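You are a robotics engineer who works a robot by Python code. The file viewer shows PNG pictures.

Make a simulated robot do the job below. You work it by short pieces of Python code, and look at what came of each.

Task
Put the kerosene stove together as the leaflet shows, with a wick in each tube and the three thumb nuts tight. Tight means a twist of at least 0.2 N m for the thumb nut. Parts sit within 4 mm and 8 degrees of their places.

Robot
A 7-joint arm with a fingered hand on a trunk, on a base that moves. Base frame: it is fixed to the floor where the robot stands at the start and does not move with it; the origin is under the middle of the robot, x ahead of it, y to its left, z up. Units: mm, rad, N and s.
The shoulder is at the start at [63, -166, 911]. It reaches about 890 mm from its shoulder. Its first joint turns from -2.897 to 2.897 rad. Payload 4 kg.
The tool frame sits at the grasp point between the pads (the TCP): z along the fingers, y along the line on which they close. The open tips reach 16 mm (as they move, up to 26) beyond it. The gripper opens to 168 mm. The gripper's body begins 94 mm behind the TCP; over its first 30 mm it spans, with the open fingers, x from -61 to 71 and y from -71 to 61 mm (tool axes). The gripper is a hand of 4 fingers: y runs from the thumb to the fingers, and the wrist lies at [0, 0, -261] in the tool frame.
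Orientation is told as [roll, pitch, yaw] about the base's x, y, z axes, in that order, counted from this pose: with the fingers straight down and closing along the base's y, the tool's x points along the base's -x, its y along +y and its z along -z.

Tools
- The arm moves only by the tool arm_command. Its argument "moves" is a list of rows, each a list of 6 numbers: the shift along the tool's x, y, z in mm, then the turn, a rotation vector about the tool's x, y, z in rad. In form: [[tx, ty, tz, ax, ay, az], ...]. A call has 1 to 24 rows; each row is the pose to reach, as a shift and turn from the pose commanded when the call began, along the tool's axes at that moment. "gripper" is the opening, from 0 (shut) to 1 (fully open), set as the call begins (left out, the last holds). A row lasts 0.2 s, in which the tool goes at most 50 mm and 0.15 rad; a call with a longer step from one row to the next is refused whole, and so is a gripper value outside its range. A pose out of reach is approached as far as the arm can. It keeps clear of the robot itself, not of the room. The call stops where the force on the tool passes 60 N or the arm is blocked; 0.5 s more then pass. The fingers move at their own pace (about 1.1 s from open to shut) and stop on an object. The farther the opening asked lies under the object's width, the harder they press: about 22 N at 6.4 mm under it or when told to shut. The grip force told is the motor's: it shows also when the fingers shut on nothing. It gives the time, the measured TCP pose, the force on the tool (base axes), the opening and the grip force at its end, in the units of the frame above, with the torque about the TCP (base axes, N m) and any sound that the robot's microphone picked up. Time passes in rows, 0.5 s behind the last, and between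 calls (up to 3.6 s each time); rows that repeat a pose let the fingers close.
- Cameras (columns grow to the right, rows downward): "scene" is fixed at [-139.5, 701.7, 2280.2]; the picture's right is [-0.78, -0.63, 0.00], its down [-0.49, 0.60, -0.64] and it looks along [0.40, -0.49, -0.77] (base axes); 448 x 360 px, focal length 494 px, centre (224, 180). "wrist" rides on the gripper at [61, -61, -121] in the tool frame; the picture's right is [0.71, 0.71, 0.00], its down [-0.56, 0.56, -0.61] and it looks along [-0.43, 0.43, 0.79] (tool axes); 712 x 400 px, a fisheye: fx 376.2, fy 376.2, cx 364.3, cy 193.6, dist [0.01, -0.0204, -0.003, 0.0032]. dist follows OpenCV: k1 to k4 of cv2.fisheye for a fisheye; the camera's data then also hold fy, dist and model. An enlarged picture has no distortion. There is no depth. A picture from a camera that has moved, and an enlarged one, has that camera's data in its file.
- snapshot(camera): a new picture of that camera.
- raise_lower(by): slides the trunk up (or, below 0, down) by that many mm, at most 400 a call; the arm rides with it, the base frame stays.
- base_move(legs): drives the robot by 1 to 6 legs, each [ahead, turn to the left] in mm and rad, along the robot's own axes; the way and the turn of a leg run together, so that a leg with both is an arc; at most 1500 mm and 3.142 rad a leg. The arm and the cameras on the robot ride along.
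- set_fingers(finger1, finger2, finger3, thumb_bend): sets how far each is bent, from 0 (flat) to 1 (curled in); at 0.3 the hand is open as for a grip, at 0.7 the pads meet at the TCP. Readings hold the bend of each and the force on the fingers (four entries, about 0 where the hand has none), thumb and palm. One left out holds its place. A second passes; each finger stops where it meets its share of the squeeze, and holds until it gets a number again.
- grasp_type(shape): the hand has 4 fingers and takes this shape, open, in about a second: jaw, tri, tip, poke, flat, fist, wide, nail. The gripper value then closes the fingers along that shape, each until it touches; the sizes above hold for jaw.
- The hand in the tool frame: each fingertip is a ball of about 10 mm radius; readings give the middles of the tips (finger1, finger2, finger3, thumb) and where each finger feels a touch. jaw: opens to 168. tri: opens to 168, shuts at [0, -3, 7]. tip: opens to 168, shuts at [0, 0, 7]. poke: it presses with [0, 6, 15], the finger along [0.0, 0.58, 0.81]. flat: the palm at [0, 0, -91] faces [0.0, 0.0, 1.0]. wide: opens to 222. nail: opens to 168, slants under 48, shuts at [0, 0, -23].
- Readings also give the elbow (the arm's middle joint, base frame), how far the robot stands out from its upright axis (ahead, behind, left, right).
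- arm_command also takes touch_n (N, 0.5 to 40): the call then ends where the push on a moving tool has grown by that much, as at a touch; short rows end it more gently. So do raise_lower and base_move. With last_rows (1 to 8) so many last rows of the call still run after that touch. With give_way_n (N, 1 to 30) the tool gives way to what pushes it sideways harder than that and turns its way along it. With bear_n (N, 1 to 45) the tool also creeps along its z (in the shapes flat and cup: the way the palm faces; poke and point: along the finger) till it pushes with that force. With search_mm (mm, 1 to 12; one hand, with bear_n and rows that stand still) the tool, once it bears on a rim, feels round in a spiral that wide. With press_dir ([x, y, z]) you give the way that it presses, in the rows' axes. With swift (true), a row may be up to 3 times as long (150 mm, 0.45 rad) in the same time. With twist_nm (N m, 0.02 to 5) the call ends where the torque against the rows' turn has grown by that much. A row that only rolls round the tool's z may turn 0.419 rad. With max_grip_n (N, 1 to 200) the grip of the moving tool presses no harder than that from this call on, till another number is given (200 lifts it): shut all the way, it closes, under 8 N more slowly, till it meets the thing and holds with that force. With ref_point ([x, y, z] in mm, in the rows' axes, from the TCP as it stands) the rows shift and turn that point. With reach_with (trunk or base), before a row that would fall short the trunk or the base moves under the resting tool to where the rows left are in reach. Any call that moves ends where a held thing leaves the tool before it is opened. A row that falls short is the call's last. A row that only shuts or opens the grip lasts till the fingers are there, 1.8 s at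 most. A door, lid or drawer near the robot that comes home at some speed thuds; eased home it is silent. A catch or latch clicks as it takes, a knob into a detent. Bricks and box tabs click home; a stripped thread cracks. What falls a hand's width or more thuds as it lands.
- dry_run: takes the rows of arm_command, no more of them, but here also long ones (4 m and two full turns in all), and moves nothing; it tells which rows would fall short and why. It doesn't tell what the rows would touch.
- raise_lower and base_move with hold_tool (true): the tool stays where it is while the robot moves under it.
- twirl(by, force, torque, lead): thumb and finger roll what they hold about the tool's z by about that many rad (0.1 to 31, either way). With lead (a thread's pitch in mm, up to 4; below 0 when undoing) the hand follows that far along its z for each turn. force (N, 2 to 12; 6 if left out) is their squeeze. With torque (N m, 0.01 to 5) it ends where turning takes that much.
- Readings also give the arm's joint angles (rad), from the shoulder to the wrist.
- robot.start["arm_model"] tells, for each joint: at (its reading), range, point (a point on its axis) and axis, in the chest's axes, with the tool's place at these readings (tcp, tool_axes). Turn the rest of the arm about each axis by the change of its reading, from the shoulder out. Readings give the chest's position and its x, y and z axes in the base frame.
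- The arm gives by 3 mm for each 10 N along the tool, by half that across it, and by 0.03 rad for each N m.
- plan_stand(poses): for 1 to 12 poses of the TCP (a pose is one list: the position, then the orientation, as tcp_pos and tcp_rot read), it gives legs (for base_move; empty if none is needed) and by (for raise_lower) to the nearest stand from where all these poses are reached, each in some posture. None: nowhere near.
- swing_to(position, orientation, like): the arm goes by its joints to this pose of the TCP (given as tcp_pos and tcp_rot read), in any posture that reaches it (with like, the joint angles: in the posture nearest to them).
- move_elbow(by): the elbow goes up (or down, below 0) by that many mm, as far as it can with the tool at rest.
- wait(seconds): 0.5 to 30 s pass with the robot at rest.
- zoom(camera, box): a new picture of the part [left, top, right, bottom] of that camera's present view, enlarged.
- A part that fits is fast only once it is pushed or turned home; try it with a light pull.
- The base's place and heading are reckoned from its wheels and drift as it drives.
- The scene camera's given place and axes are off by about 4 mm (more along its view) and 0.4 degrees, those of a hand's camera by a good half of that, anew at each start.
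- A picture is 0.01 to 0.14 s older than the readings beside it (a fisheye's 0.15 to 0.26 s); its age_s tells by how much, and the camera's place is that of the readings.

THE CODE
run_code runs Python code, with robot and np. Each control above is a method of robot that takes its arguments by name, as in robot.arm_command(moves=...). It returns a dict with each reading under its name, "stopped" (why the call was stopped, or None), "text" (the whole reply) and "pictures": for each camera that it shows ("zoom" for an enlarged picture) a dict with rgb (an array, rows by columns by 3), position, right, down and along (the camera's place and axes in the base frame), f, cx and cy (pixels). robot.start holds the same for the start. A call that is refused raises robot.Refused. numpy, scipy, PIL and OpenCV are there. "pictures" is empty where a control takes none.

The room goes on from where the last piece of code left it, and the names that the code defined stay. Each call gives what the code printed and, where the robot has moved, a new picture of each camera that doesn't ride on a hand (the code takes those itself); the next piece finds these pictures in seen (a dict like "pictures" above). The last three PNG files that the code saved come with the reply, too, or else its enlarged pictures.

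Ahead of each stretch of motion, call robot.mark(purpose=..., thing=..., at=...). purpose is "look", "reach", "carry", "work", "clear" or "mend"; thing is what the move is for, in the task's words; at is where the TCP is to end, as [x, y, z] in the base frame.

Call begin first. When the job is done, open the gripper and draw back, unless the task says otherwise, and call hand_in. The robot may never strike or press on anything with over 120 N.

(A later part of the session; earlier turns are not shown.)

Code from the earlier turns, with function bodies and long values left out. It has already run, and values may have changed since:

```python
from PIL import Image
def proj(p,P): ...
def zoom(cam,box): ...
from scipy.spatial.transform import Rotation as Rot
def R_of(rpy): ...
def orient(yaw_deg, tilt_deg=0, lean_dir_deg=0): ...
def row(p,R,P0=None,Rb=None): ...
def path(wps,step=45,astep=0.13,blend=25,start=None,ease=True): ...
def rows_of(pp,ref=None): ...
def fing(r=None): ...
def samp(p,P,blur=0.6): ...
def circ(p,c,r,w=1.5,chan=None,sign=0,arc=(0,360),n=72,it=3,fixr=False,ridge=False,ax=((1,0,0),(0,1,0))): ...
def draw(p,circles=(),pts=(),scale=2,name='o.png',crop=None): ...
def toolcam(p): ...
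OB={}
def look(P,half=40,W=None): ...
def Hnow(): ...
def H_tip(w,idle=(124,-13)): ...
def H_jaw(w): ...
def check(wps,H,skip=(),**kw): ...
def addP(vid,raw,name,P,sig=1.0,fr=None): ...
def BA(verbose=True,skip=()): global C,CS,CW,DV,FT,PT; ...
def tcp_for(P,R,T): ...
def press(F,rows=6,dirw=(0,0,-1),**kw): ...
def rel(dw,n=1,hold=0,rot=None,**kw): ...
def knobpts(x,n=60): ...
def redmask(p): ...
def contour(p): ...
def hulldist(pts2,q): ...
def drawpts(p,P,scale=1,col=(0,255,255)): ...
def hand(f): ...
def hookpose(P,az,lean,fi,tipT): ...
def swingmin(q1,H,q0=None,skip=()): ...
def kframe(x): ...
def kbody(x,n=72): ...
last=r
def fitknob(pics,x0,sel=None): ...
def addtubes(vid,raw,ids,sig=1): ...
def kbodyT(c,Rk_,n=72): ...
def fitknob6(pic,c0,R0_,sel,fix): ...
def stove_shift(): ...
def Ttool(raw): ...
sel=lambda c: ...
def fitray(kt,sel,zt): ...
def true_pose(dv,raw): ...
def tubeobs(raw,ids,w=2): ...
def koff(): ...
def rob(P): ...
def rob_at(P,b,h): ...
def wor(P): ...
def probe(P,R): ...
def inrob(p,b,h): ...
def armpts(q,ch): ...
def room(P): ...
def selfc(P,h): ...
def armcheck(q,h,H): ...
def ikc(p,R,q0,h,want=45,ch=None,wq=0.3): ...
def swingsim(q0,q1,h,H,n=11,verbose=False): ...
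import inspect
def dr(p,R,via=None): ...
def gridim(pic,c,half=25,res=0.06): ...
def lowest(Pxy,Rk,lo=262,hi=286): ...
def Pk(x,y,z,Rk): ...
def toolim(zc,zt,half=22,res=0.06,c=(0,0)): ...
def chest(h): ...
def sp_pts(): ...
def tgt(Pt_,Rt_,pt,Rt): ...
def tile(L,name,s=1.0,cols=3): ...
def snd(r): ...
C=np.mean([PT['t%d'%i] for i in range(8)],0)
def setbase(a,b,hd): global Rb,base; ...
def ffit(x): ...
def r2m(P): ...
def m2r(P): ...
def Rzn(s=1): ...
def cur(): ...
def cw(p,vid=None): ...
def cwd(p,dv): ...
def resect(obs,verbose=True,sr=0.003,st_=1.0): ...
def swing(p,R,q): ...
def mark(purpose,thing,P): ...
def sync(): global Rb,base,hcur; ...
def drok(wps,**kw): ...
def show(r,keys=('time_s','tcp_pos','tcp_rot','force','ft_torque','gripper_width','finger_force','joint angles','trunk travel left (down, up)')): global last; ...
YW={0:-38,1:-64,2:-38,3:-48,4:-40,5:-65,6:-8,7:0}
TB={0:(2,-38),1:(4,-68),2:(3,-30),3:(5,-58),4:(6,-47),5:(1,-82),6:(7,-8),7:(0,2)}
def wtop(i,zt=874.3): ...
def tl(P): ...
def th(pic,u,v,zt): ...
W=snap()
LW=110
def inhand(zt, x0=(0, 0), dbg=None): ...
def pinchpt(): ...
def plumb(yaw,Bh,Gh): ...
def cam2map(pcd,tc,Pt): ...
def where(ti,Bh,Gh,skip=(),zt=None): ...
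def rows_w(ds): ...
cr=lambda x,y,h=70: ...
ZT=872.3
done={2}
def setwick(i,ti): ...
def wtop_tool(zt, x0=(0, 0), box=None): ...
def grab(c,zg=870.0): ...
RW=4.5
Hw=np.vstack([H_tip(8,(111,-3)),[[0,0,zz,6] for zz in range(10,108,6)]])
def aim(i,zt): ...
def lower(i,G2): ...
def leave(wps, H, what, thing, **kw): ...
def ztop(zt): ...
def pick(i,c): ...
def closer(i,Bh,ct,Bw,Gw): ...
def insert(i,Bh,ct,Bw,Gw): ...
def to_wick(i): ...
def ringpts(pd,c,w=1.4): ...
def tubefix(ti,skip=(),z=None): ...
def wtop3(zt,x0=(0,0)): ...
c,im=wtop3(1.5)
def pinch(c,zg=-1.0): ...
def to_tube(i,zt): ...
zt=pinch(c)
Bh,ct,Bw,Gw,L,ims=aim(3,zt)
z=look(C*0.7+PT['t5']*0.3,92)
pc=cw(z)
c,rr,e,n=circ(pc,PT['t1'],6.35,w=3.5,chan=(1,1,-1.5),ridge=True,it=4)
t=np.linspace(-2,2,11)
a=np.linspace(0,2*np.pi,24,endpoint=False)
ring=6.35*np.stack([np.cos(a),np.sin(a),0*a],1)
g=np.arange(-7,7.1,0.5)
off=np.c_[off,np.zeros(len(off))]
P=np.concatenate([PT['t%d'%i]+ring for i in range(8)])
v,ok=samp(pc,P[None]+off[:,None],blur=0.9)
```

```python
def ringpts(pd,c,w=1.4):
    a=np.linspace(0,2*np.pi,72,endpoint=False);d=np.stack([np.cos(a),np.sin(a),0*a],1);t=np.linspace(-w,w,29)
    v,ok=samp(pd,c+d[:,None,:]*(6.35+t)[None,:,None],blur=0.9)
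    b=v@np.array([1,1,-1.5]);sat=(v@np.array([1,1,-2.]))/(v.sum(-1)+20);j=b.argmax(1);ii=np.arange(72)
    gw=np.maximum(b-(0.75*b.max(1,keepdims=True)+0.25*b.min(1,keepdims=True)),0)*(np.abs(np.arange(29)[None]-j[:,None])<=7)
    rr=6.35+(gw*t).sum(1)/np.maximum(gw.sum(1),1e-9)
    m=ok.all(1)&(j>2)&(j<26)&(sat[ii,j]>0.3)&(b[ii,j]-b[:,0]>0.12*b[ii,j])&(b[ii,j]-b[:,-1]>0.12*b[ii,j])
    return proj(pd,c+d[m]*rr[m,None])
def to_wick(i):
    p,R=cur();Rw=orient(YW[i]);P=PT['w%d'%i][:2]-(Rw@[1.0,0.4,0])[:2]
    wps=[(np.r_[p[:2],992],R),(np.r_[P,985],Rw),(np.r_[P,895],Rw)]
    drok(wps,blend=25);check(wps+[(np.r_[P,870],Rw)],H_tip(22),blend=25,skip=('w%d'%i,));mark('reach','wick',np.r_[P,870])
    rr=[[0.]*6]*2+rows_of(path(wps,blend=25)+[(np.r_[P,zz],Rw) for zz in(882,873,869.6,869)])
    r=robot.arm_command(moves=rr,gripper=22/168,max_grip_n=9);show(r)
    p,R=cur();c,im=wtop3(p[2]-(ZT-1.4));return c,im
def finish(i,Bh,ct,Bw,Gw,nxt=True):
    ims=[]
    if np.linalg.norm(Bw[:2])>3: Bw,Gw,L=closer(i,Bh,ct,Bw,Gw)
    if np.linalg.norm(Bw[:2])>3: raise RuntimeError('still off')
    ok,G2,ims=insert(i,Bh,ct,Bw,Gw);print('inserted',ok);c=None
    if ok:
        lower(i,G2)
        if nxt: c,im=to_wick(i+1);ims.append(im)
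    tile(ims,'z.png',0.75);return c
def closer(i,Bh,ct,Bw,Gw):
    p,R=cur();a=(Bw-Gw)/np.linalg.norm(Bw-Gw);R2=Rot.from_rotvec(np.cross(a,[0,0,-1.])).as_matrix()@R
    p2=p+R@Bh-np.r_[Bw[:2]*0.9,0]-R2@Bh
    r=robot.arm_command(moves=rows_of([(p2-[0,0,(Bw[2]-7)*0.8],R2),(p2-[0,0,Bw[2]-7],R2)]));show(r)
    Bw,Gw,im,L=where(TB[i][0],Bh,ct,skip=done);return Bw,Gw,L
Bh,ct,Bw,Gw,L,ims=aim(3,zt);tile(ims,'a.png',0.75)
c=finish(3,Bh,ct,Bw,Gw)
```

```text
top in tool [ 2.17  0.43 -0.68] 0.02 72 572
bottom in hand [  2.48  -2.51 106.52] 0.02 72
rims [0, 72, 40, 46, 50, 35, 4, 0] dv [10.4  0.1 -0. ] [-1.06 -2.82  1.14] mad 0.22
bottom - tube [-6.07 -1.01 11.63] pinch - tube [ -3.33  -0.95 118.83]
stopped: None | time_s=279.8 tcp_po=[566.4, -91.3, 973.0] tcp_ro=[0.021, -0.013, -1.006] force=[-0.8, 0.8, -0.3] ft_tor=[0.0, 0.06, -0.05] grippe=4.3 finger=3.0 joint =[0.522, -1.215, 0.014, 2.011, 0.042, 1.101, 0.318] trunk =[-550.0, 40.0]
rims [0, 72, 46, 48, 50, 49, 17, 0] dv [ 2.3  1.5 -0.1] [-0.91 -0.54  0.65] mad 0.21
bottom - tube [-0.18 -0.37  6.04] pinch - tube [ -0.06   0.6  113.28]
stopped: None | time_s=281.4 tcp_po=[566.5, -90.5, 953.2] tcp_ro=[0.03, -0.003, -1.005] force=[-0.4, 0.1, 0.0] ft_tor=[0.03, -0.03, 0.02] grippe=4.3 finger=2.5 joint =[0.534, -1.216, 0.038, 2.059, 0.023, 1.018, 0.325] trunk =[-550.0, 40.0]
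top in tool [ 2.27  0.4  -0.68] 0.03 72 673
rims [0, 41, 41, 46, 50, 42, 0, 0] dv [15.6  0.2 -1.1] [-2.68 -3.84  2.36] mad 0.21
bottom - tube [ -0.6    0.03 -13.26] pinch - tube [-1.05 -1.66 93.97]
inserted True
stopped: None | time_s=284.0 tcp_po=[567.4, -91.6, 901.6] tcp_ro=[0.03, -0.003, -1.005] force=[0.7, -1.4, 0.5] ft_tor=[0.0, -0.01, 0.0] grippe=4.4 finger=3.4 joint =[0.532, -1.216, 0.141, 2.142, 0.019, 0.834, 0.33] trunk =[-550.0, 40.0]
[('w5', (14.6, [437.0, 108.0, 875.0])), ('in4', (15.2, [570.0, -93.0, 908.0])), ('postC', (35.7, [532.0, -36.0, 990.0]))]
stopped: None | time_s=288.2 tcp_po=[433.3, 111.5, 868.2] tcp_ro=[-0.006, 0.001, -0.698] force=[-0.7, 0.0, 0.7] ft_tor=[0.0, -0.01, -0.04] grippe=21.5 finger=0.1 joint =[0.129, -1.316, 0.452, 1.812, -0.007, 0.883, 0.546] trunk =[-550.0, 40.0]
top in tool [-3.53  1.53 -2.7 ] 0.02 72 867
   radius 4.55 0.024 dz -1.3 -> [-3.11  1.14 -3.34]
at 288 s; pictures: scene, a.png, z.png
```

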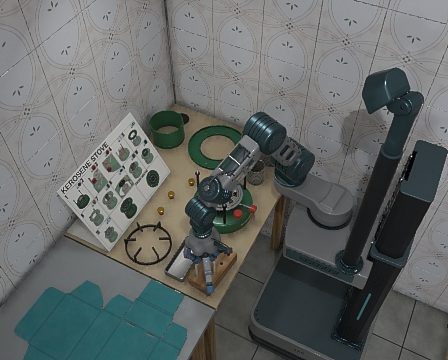

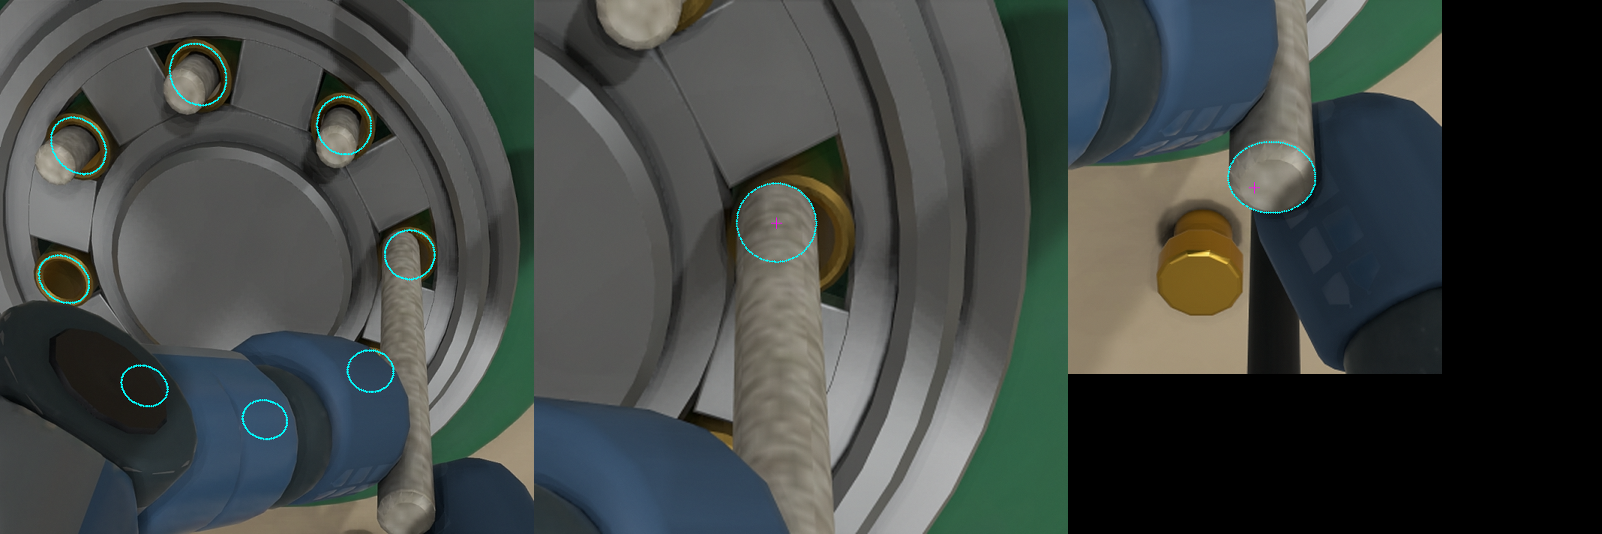

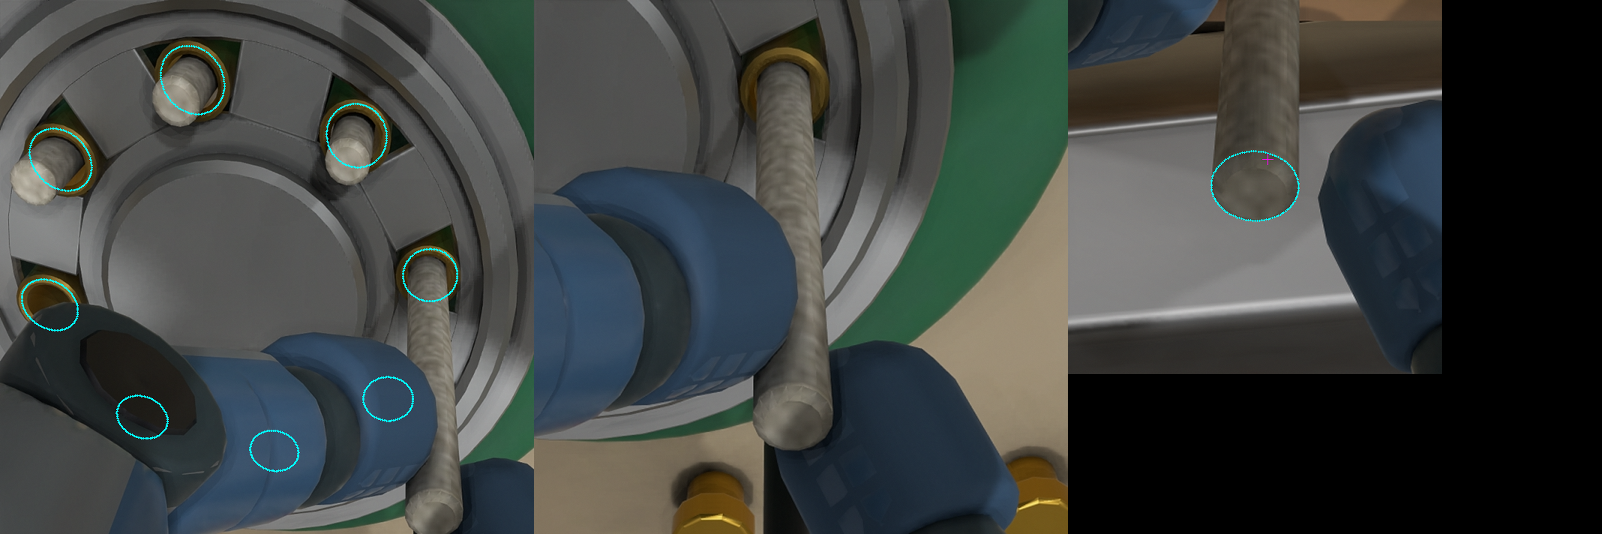

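```python
robot0=robot
CMD=list(cur());CK=[1]
class RW_:
    def __getattr__(s,k):return getattr(robot0,k)
    def _meas(s,r):return r2m(r['tcp_pos']),Rzn()@R_of(r['tcp_rot'])
    def arm_command(s,**kw):
        r=robot0.arm_command(**kw);pm,Rm=s._meas(r);m=kw['moves'][-1]
        pp=CMD[0]+CMD[1]@np.array(m[:3]);Rp=CMD[1]@Rot.from_rotvec(m[3:]).as_matrix()
        F=np.linalg.norm(r['force'])
        if r['stopped'] or any(k in kw for k in('bear_n','give_way_n','ref_point')) or np.linalg.norm(pm-pp)>6+0.35*F:
            CMD[0]=pm;CMD[1]=Rp if (not r['stopped'] or not any(np.abs(np.array(kw['moves'])[:,3:]).ravel()>1e-3)) and Rot.from_matrix(Rp.T@Rm).magnitude()<0.03 else Rm;CK[0]=1
        else:
            big=np.linalg.norm(m[:3])>8;g=max(1/(CK[0]+1),0.2) if big and F<2.5 else 0;CK[0]+=big
            CMD[0]=pp+g*(pm-pp);CMD[1]=Rot.from_rotvec(g*Rot.from_matrix(Rm@Rp.T).as_rotvec()).as_matrix()@Rp
        return r
    def swing_to(s,**kw):
        r=robot0.swing_to(**kw)
        if r['stopped']: CMD[:]=s._meas(r);CK[0]=1
        else: CMD[:]=r2m(kw['position']),Rzn()@R_of(kw['orientation']);CK[0]=4
        return r
    def _reset(s,r):CMD[:]=s._meas(r);CK[0]=1;return r
    def raise_lower(s,**kw):return s._reset(robot0.raise_lower(**kw))
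    def base_move(s,**kw):return s._reset(robot0.base_move(**kw))
    def twirl(s,**kw):return s._reset(robot0.twirl(**kw))
rb=RW_();robot=rb
def rows_of(pp,ref=None):
    P0,R0_=CMD if ref is None else ref
    return [row(p,R,P0,R0_) for p,R in pp]
def rows_w(ds): return [[float(x) for x in np.r_[CMD[1].T@np.asarray(d,float),0,0,0]] for d in ds]
# regular tube ring
ang=np.array([np.arctan2(*(PT['t%d'%i]-C)[1::-1]) for i in range(8)]);a0_=np.angle(np.mean(np.exp(1j*(ang+np.arange(8)*np.pi/4))));print(np.degrees(a0_),[round(np.linalg.norm((PT['t%d'%i]-C)[:2]),2) for i in range(8)])
for i in range(8): PT['t%d'%i]=C+45.0*np.array([np.cos(a0_-i*np.pi/4),np.sin(a0_-i*np.pi/4),0])
src=inspect.getsource(tubefix).replace("return np.r_[(np.linalg.norm((X-cen)[:,:2],axis=1)-6.35)/0.25,x[:3]/0.002*3,x[3:]/np.array([4,4,1.5])*3]","e=(np.linalg.norm((X-cen)[:,:2],axis=1)-6.35)/0.25;e=np.sign(e)*np.sqrt(2*(np.sqrt(1+e*e)-1))\n            return np.r_[e,x[:3]/0.002*4,x[3:]/np.array([4,4,1.5])*3]").replace(",loss='soft_l1',f_scale=1","")
exec(src)
for f_ in ('closer','insert'):
    exec(inspect.getsource(globals()[f_]).replace("rows_of(pp)","rows_of(pp,cur())").replace("(p2-[0,0,Bw[2]-7],R2)])","(p2-[0,0,Bw[2]-7],R2)],cur())"))
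c,im=wtop3(c[2],c[:2])
zt=pinch(c)
to_tube(4,zt)
Bh,ct,Bw,Gw,L,ims=aim(4,zt);tile(ims,'z.png',0.75)
```

```text
-53.77145416856906 [np.float64(45.03), np.float64(45.02), np.float64(45.06), np.float64(45.06), np.float64(45.01), np.float64(45.05), np.float64(45.07), np.float64(45.08)]
top in tool [-3.14  1.17 -3.34] 0.03 72 690
   radius 4.524 0.024 dz -0.6 -> [-2.94  0.98 -3.65]
stopped: None | time_s=288.7 tcp_po=[436.6, 109.0, 867.2] tcp_ro=[-0.005, 0.005, -0.698] force=[0.2, 0.1, 1.2] ft_tor=[0.04, 0.0, -0.01] grippe=21.5 finger=0.0 joint =[0.134, -1.311, 0.452, 1.813, -0.009, 0.881, 0.539] trunk =[-550.0, 40.0]
top in tool [-0.97  0.45 -3.65] 0.02 72 724
   radius 4.532 0.023 dz -0.8 -> [-0.71  0.21 -4.06]
stopped: None | time_s=289.8 tcp_po=[436.6, 109.0, 867.1] tcp_ro=[-0.008, 0.002, -0.697] force=[0.3, -0.8, -0.1] ft_tor=[-0.03, 0.01, 0.0] grippe=5.9 finger=2.7 joint =[0.134, -1.311, 0.452, 1.813, -0.009, 0.881, 0.539] trunk =[-550.0, 40.0]
{'gripper_width': 5.9, 'finger_force': 2.7, 'shape': 'tip', 'bend': [0.09, 0.69, 0.08, 0.69], 'finger forces': [0.0, 3.6, 0.0, 0.0, 3.6, 0.0], 'fingertips': [[120.0, 0.7, -7.9], [-0.1, 13.1, 7.1], [-120.1, -0.1, -9.0], [-0.2, -12.4, 6.0]], 'touch': [None, [0.1, 4.7, 6.7], None, [0.2, -4.6, 7.4]]}
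top in tool [ 0.62  1.1  -4.06] 0.02 72 840
   radius 4.571 0.026 dz -1.8 -> [ 1.18  0.56 -4.97]
[('bowl', (8.9, [596.0, -109.0, 979.0])), ('in5', (15.4, [576.0, -81.0, 1003.0])), ('w6', (18.8, [440.0, 108.0, 874.0])), ('w5', (35.1, [440.0, 107.0, 981.0])), ('postC', (42.8, [540.0, -33.0, 1003.0]))]
stopped: None | time_s=293.0 tcp_po=[593.3, -107.5, 974.4] tcp_ro=[0.004, 0.0, -0.822] force=[0.4, -0.1, 0.8] ft_tor=[0.02, 0.01, -0.02] grippe=2.3 finger=3.1 joint =[0.538, -1.11, 0.051, 1.955, -0.002, 1.131, 0.051] trunk =[-550.0, 40.0]
{'gripper_width': 2.3, 'finger_force': 3.1, 'shape': 'tip', 'bend': [0.16, 0.68, 0.16, 0.7], 'finger forces': [0.1, 3.8, 0.0, 0.0, 3.7, 0.0], 'fingertips': [[112.2, -0.3, -2.7], [0.0, 12.6, 7.4], [-112.1, -0.1, -3.6], [0.3, -11.3, 6.7]], 'touch': [None, [0.2, 5.6, 7.2], None, [-0.8, -3.7, 6.5]]}
top in tool [ 1.48  0.19 -4.97] 0.03 72 721
bottom in hand [  1.29  -0.45 102.23] 0.03 72
rims [72, 63, 0, 0, 0, 44, 52, 72] dv [ 0.1 -0.1 -0.3] [-0.11  0.11  0.77] mad 0.15
bottom - tube [-1.68  1.58 11.57] pinch - tube [ -1.83   1.67 118.77]
at 293 s; pictures: scene, z.png
```

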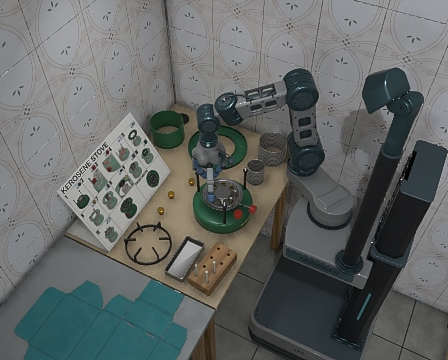

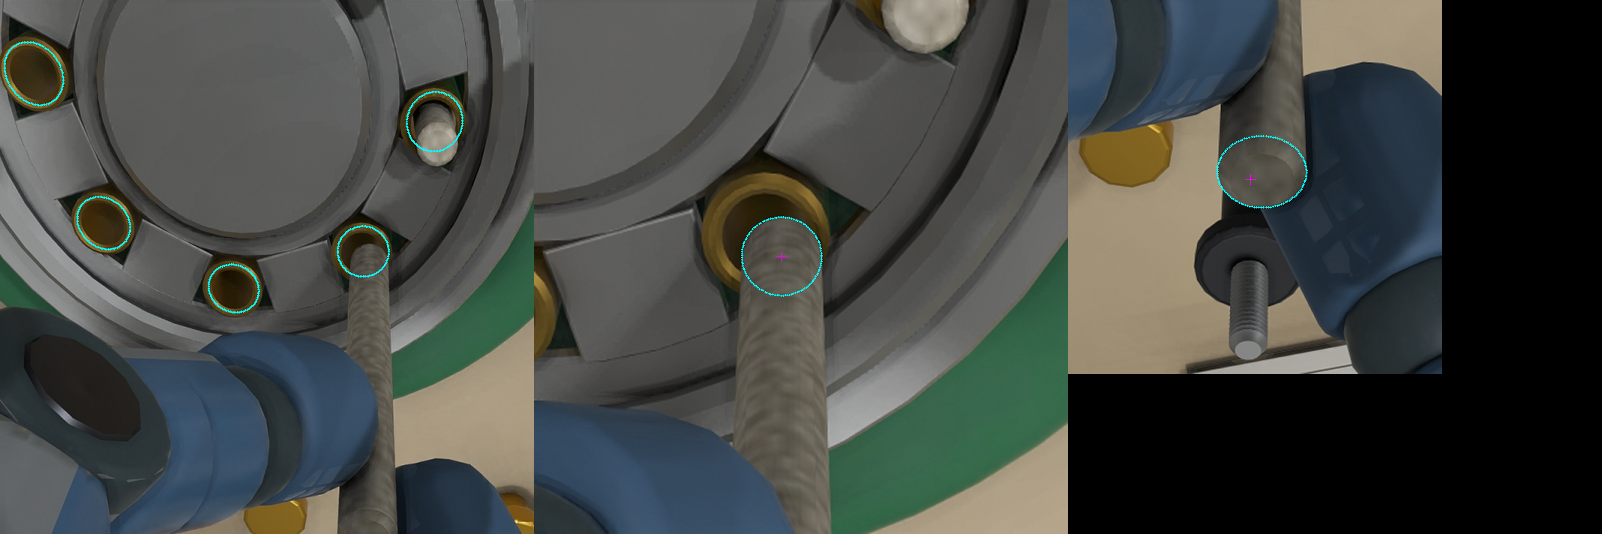

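```python
c=finish(4,Bh,ct,Bw,Gw)
```

```text
stopped: None | time_s=294.6 tcp_po=[594.9, -108.2, 948.7] tcp_ro=[0.004, 0.0, -0.822] force=[-0.5, -0.1, -0.1] ft_tor=[-0.02, 0.0, 0.0] grippe=2.3 finger=3.1 joint =[0.545, -1.112, 0.091, 2.007, 0.0, 1.04, 0.047] trunk =[-550.0, 40.0]
top in tool [ 1.63  0.16 -4.97] 0.02 72 711
rims [72, 38, 0, 0, 0, 47, 51, 43] dv [ 0.3 -0.2 -1.2] [-1.07  1.04  2.61] mad 0.17
bottom - tube [ -0.97   0.28 -14.39] pinch - tube [-1.23  0.6  92.81]
inserted True
stopped: None | time_s=297.1 tcp_po=[596.6, -109.6, 898.8] tcp_ro=[0.006, 0.0, -0.822] force=[-0.3, 0.3, 0.8] ft_tor=[0.04, -0.01, 0.02] grippe=2.3 finger=2.6 joint =[0.63, -1.211, 0.225, 2.033, 0.0, 0.88, 0.061] trunk =[-550.0, 40.0]
[('in6', (14.6, [599.0, -111.0, 905.0])), ('w6', (19.3, [394.0, 104.0, 870.0])), ('postA', (22.0, [599.0, -111.0, 917.0])), ('w7', (28.5, [394.0, 104.0, 899.0])), ('postC', (33.9, [521.0, -29.0, 989.0]))]
Traceback (most recent call last):
  File "code192", line 2, in <module>
    c=finish(4,Bh,ct,Bw,Gw)
  File "code190", line 24, in finish
    if nxt: c,im=to_wick(i+1);ims.append(im)
                 ~~~~~~~^^^^^
  File "code190", line 15, in to_wick
    r=robot.arm_command(moves=rr,gripper=22/168,max_grip_n=9);show(r)
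Refused: row 3 steps farther than a row can; nothing moved
at 297 s; pictures: scene, 1113_zoom.png, 1115_zoom.png, 1116_zoom.png
```

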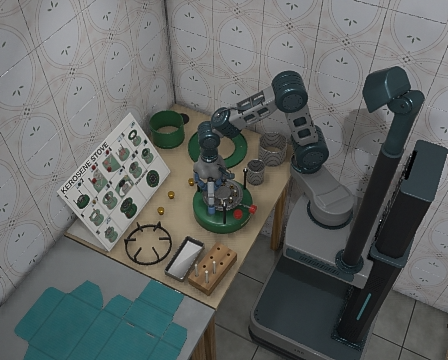

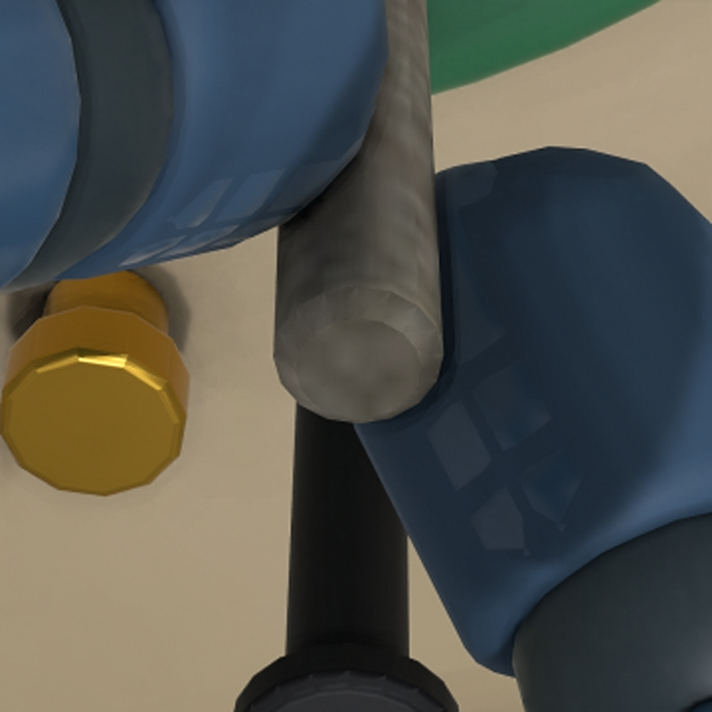

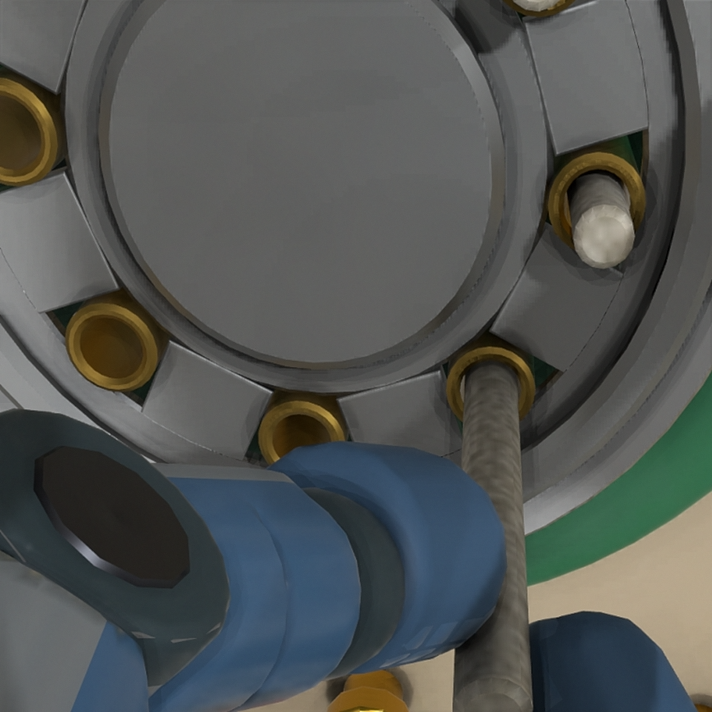

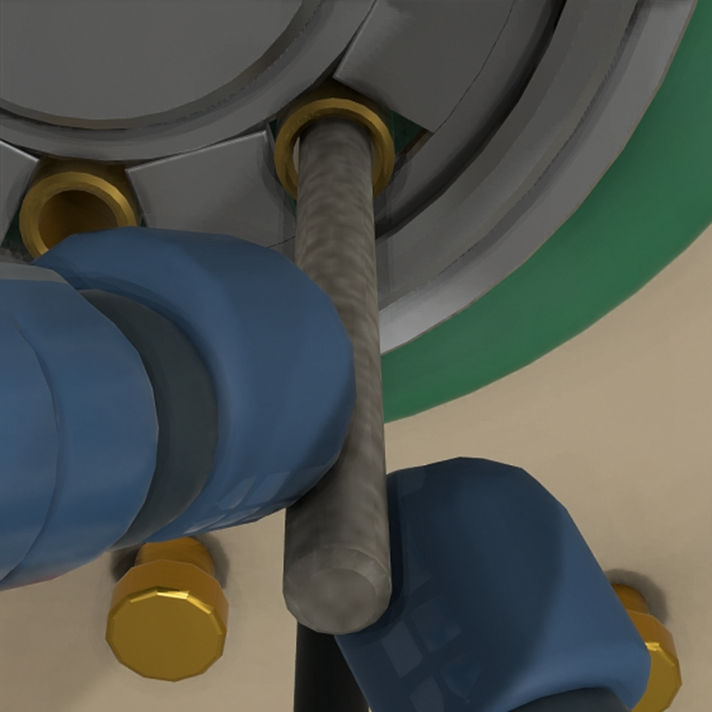

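```python
print(type(robot),robot is robot0)
def wrap():
    global robot,robot0
    if robot is not rb: robot0=robot;robot=rb
    pm,Rm=r2m(last['tcp_pos']),Rzn()@R_of(last['tcp_rot'])
    if np.linalg.norm(CMD[0]-pm)>5+0.35*np.linalg.norm(last['force']) or Rot.from_matrix(CMD[1].T@Rm).magnitude()>0.03:
        print('tracker reset');CMD[:]=pm,Rm;CK[0]=1
def cur():
    wrap();return r2m(last['tcp_pos']),Rzn()@R_of(last['tcp_rot'])
def rows_of(pp,ref=None):
    wrap();P0,R0_=CMD if ref is None else ref
    return [row(p,R,P0,R0_) for p,R in pp]
def rows_w(ds):
    wrap();return [[float(x) for x in np.r_[CMD[1].T@np.asarray(d,float),0,0,0]] for d in ds]
wrap()
c,im=to_wick(5);tile([im],'z.png')
```

```text
<class '__main__.Robot'> True
tracker reset
[('in6', (14.6, [599.0, -111.0, 905.0])), ('w6', (19.3, [394.0, 104.0, 870.0])), ('postA', (22.0, [599.0, -111.0, 917.0])), ('w7', (28.5, [394.0, 104.0, 899.0])), ('postC', (33.9, [521.0, -29.0, 989.0]))]
stopped: None | time_s=301.8 tcp_po=[391.5, 105.7, 868.1] tcp_ro=[-0.006, -0.001, -1.127] force=[-0.6, -0.5, -0.4] ft_tor=[-0.01, 0.01, 0.01] grippe=22.8 finger=0.0 joint =[0.103, -1.4, 0.408, 1.887, -0.007, 0.848, 1.086] trunk =[-550.0, 40.0]
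top in tool [-0.32  4.86 -2.8 ] 0.03 72 253
   radius 4.496 0.024 dz 0.1 -> [-0.35  4.88 -2.75]
at 302 s; pictures: scene, z.png
```

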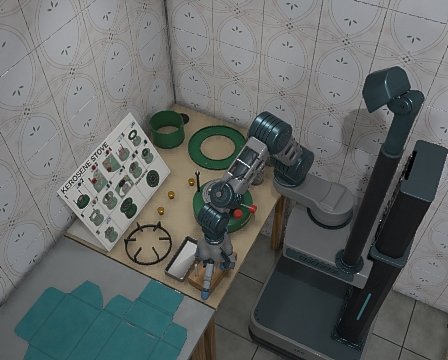

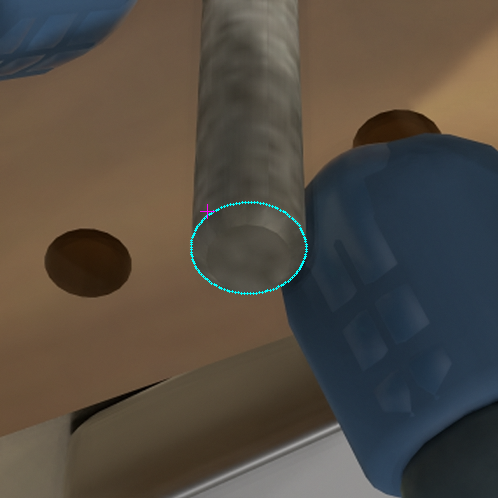

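```python
wrap()
for k in ('w6','w7'): PT[k]=PT[k]+[3,-0.5,0]
c,im=wtop3(c[2],c[:2])
zt=pinch(c)
to_tube(5,zt)
Bh,ct,Bw,Gw,L,ims=aim(5,zt);tile(ims,'z.png',0.75)
```

```text
top in tool [-0.35  4.88 -2.75] 0.02 72 267
   radius 4.498 0.024 dz 0.1 -> [-0.37  4.89 -2.72]
stopped: None | time_s=302.4 tcp_po=[395.2, 105.7, 868.6] tcp_ro=[-0.004, 0.0, -1.129] force=[0.0, -0.2, 0.7] ft_tor=[-0.01, -0.03, -0.02] grippe=22.8 finger=0.1 joint =[0.105, -1.388, 0.414, 1.881, -0.007, 0.852, 1.073] trunk =[-550.0, 40.0]
top in tool [ 1.23  1.25 -2.72] 0.03 71 254
   radius 4.522 0.026 dz -0.6 -> [ 1.39  1.07 -3.  ]
stopped: None | time_s=303.8 tcp_po=[395.0, 105.8, 868.5] tcp_ro=[-0.006, -0.002, -1.129] force=[0.2, 0.0, -0.2] ft_tor=[-0.01, 0.01, 0.0] grippe=6.1 finger=3.3 joint =[0.105, -1.389, 0.414, 1.881, -0.005, 0.852, 1.073] trunk =[-550.0, 40.0]
{'gripper_width': 6.1, 'finger_force': 3.3, 'shape': 'tip', 'bend': [0.11, 0.69, 0.09, 0.69], 'finger forces': [0.1, 2.4, 0.0, 0.0, 2.5, 0.0], 'fingertips': [[117.8, -0.4, -7.1], [-0.4, 12.4, 5.8], [-119.3, -0.3, -7.8], [-0.5, -12.6, 7.1]], 'touch': [None, [-0.6, 4.5, 6.7], None, [-0.5, -4.1, 7.2]]}
top in tool [ 1.36 -0.46 -3.  ] 0.02 72 428
   radius 4.502 0.028 dz -0.0 -> [ 1.37 -0.47 -3.02]
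[('bowl', (10.9, [553.0, -179.0, 981.0])), ('in2', (13.2, [519.0, -167.0, 1003.0])), ('w6', (23.7, [398.0, 105.0, 875.0])), ('w7', (24.0, [398.0, 105.0, 887.0])), ('postC', (37.2, [444.0, -85.0, 1002.0]))]
stopped: None | time_s=307.5 tcp_po=[548.2, -178.4, 976.9] tcp_ro=[-0.004, -0.002, -1.43] force=[0.2, -0.5, 0.4] ft_tor=[-0.03, 0.01, 0.01] grippe=6.2 finger=3.0 joint =[0.667, -1.206, -0.175, 2.196, 0.002, 1.122, 0.623] trunk =[-550.0, 40.0]
{'gripper_width': 6.2, 'finger_force': 3.0, 'shape': 'tip', 'bend': [0.15, 0.69, 0.11, 0.69], 'finger forces': [0.0, 2.2, 0.0, 0.1, 2.3, 0.1], 'fingertips': [[111.7, 0.2, -3.3], [-0.1, 12.4, 6.7], [-115.6, -0.1, -6.3], [-0.5, -12.6, 7.1]], 'touch': [None, [-0.2, 4.9, 7.3], None, [0.7, -4.1, 5.9]]}
top in tool [ 1.39 -0.12 -3.02] 0.05 71 524
bottom in hand [  3.91  -1.58 104.18] 0.19 68
rims [72, 45, 35, 8, 0, 54, 54, 72] dv [-0.3  0.5  2. ] [-1.61  0.47  0.13] mad 0.07
bottom - tube [-6.48  3.91 12.49] pinch - tube [ -4.58   1.96 119.7 ]
at 308 s; pictures: scene, z.png
```

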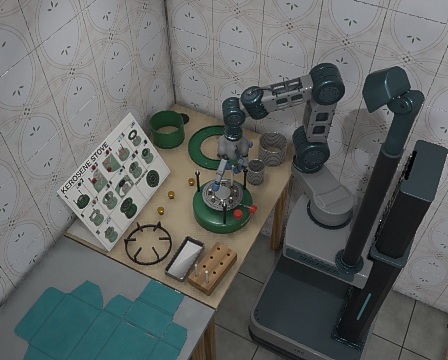

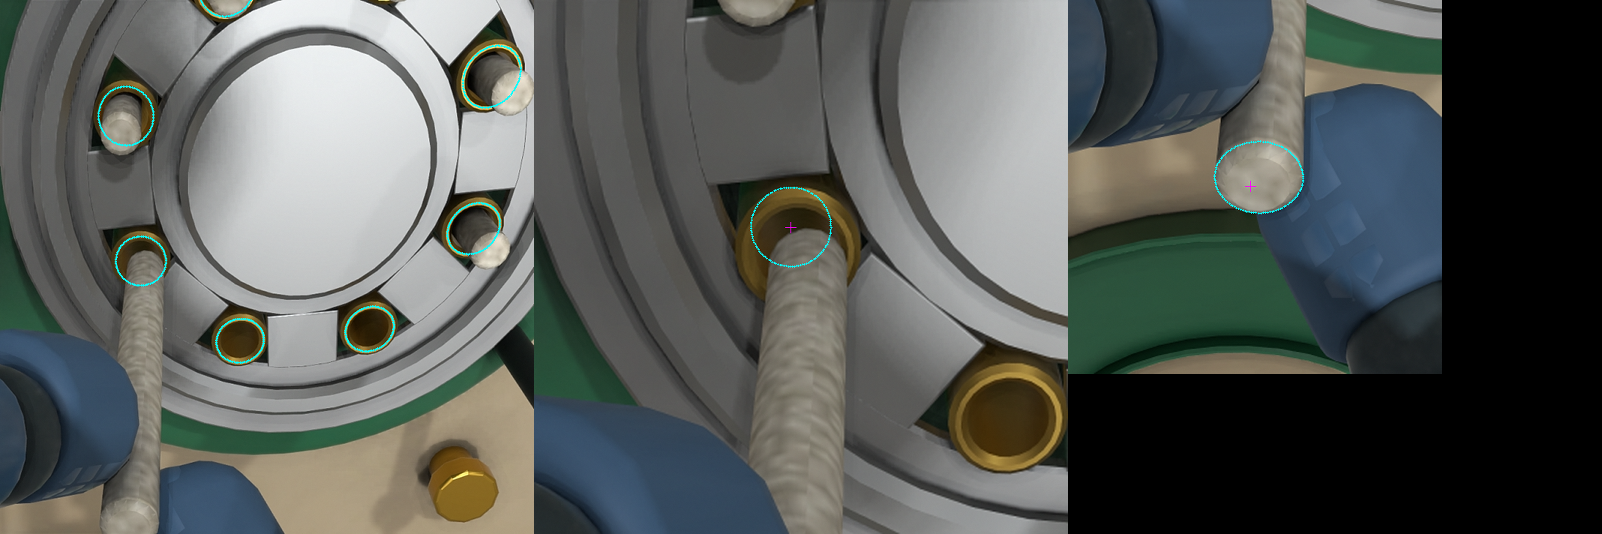

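```python
def inhand(zt,x0=(0,0),top=None):
    z=zoom('wrist',[330,52,400,122]);tc=toolcam(z);zb=zt+LW-1.4;top=np.r_[pinchpt()[:2],7] if top is None else top
    a=np.radians(np.linspace(-135,45,30));dd=np.stack([np.cos(a),np.sin(a),0*a],1);side=np.array([1,1,0])/2**.5
    def score(c):
        s=np.linspace(0.02,0.3,10)[:,None];ax=c+(top-c)*s
        Pi=np.vstack([c+dd*(RW-0.5),ax+side*(RW-0.5),ax-side*(RW-0.5)]);Po=np.vstack([c+dd*(RW+0.5),ax+side*(RW+0.5),ax-side*(RW+0.5)])
        vi,vo=samp(tc,Pi)[0],samp(tc,Po)[0];g=np.linalg.norm(vi-vo,axis=1)
        wk=(np.abs((vi@[1,1,-2.])/(vi.sum(1)+20)-0.08)<0.09)
        return np.sqrt(np.minimum(g,50)*wk)[:30].mean()+np.sqrt(np.minimum(g,50)*wk)[30:].mean()
    G=[np.array([x0[0]+dx,x0[1]+dy,zb]) for dx in np.arange(-7,7.1,0.5) for dy in np.arange(-7,7.1,0.5)]
    c=max(G,key=score);c,r_,e,n=circ(tc,c,RW,w=0.9,arc=(-140,50),fixr=True,it=3)
    print('bottom in hand',c.round(2),round(e,2),n)
    if e>0.12: raise RuntimeError('poor fit of the end')
    return c,draw(tc,circles=[(c,RW)],pts=[c],scale=1,name=None)
Bh,ct,Bw,Gw,L,ims=aim(5,zt);tile(ims,'z.png',0.75)
```

```text
top in tool [ 1.39 -0.12 -3.02] 0.05 71 518
bottom in hand [  1.92   3.11 104.18] 0.04 71
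rims [72, 45, 35, 8, 0, 54, 54, 72] dv [-0.3  0.5  2. ] [-1.61  0.48  0.13] mad 0.07
bottom - tube [-1.56  2.6  12.49] pinch - tube [ -4.58   1.97 119.7 ]
at 308 s; pictures: z.png
```

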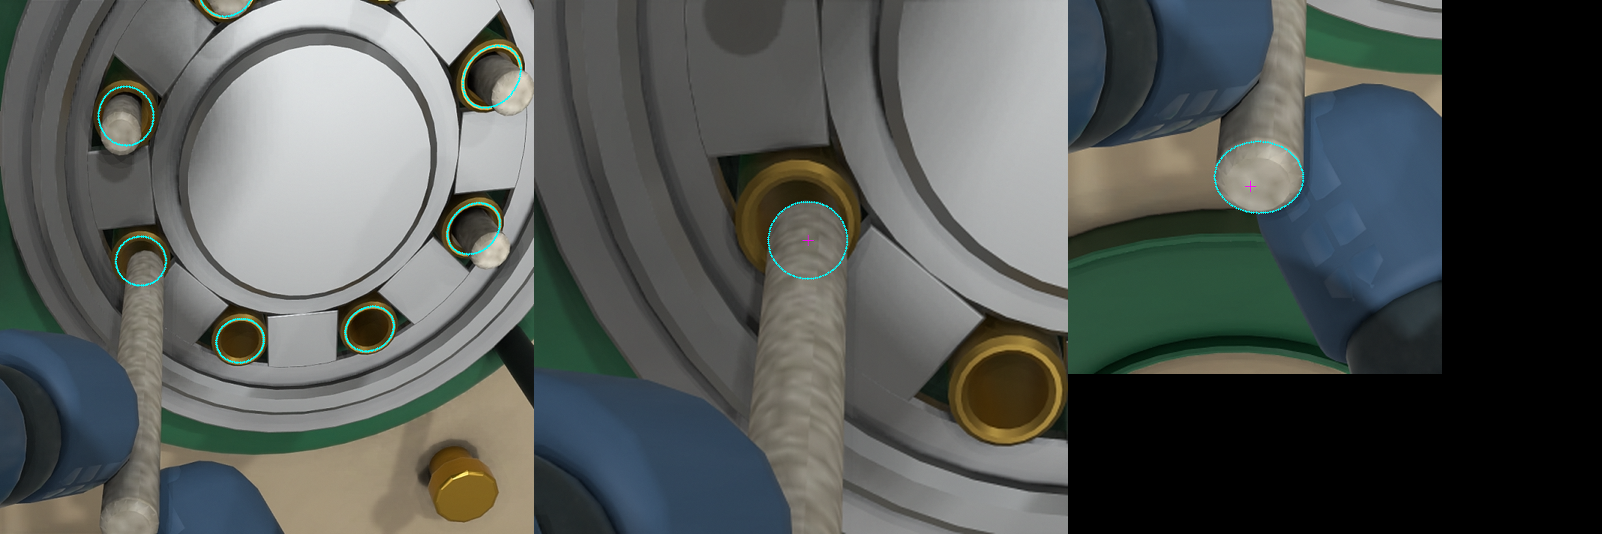

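```python
wrap();YW[6]=-25;YW[7]=-3
c=finish(5,Bh,ct,Bw,Gw)
```

```text
stopped: None | time_s=308.3 tcp_po=[553.7, -180.7, 972.6] tcp_ro=[-0.028, -0.002, -1.428] force=[-0.2, -0.2, -0.3] ft_tor=[-0.02, 0.0, 0.01] grippe=6.1 finger=3.0 joint =[0.672, -1.173, -0.134, 2.178, -0.031, 1.122, 0.614] trunk =[-550.0, 40.0]
rims [72, 48, 40, 0, 0, 46, 54, 72] dv [-0.3  0.5  1.6] [-1.96 -0.53 -0.36] mad 0.08
bottom - tube [0.36 0.12 6.63] pinch - tube [  0.08  -0.13 113.88]
stopped: stopped in row 4: the force on the tool changed by as much a | time_s=309.6 tcp_po=[553.7, -180.0, 964.2] tcp_ro=[-0.025, -0.002, -1.43] force=[0.1, -0.7, 0.0] ft_tor=[-0.05, 0.0, -0.02] grippe=5.4 finger=2.8 joint =[0.67, -1.173, -0.126, 2.196, -0.03, 1.094, 0.613] trunk =[-551.0, 39.0]
top in tool [ 2.59  3.94 -3.02] 0.09 72 273
rims [72, 34, 42, 0, 0, 46, 54, 72] dv [-0.3  0.5  1.7] [-2.47  1.36 -0.26] mad 0.08
bottom - tube [ 0.3   0.36 -0.63] pinch - tube [  3.74   1.79 106.51]
inserted False
at 310 s; pictures: scene, z.png
```

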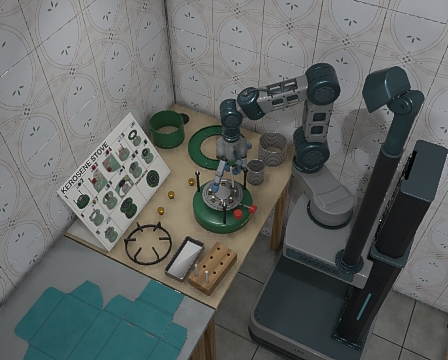

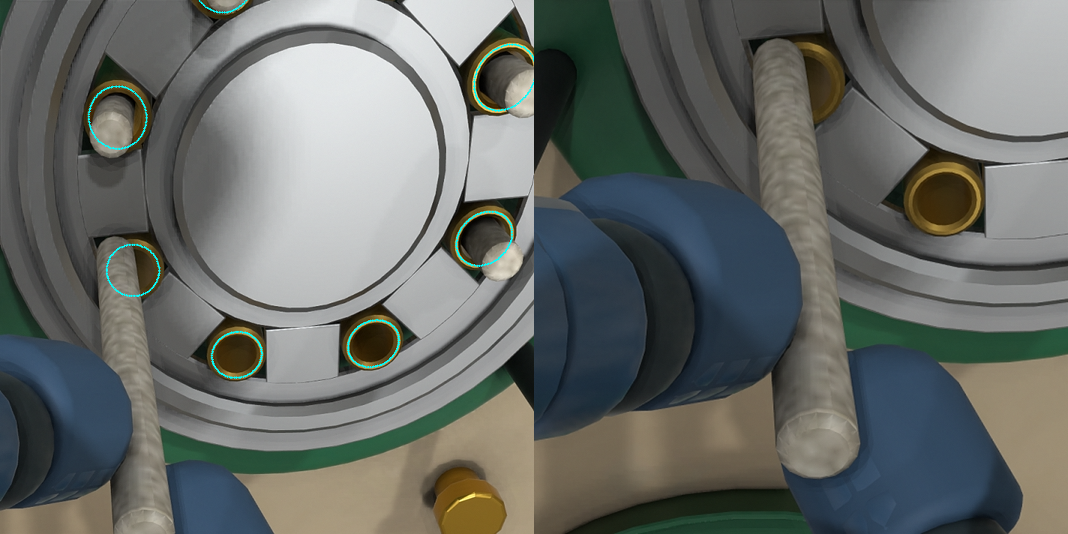

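```python
fing();print(last['force'])
z=zoom('wrist',[300,50,430,210]);tc=toolcam(z)
Image.fromarray(drawpts(tc,np.array([[0,0,zz] for zz in range(-10,120,5)]),1.4)).save('z.png')
import glob
fs=sorted(glob.glob('pics/*_zoom.png'),key=lambda s:int(s.split('/')[1].split('_')[0]))[-7:];print(fs)
tile([np.array(Image.open(f).convert('RGB')) for f in fs[:6]],'a.png',0.7)
```

```text
{'gripper_width': 5.4, 'finger_force': 2.8, 'shape': 'tip', 'bend': [0.15, 0.68, 0.11, 0.68], 'finger forces': [0.0, 2.3, 0.1, 0.0, 2.4, 0.0], 'fingertips': [[111.7, 0.2, -3.3], [-1.0, 12.1, 6.6], [-115.6, -0.1, -6.3], [-0.4, -10.3, 6.0]], 'touch': [None, [2.9, 4.9, 7.2], None, [1.8, -4.2, 5.8]]}
[0.1, -0.7, 0.0]
['pics/1142_zoom.png', 'pics/1144_zoom.png', 'pics/1147_zoom.png', 'pics/1149_zoom.png', 'pics/1151_zoom.png', 'pics/1152_zoom.png', 'pics/1154_zoom.png']
at 310 s; pictures: z.png, a.png
```

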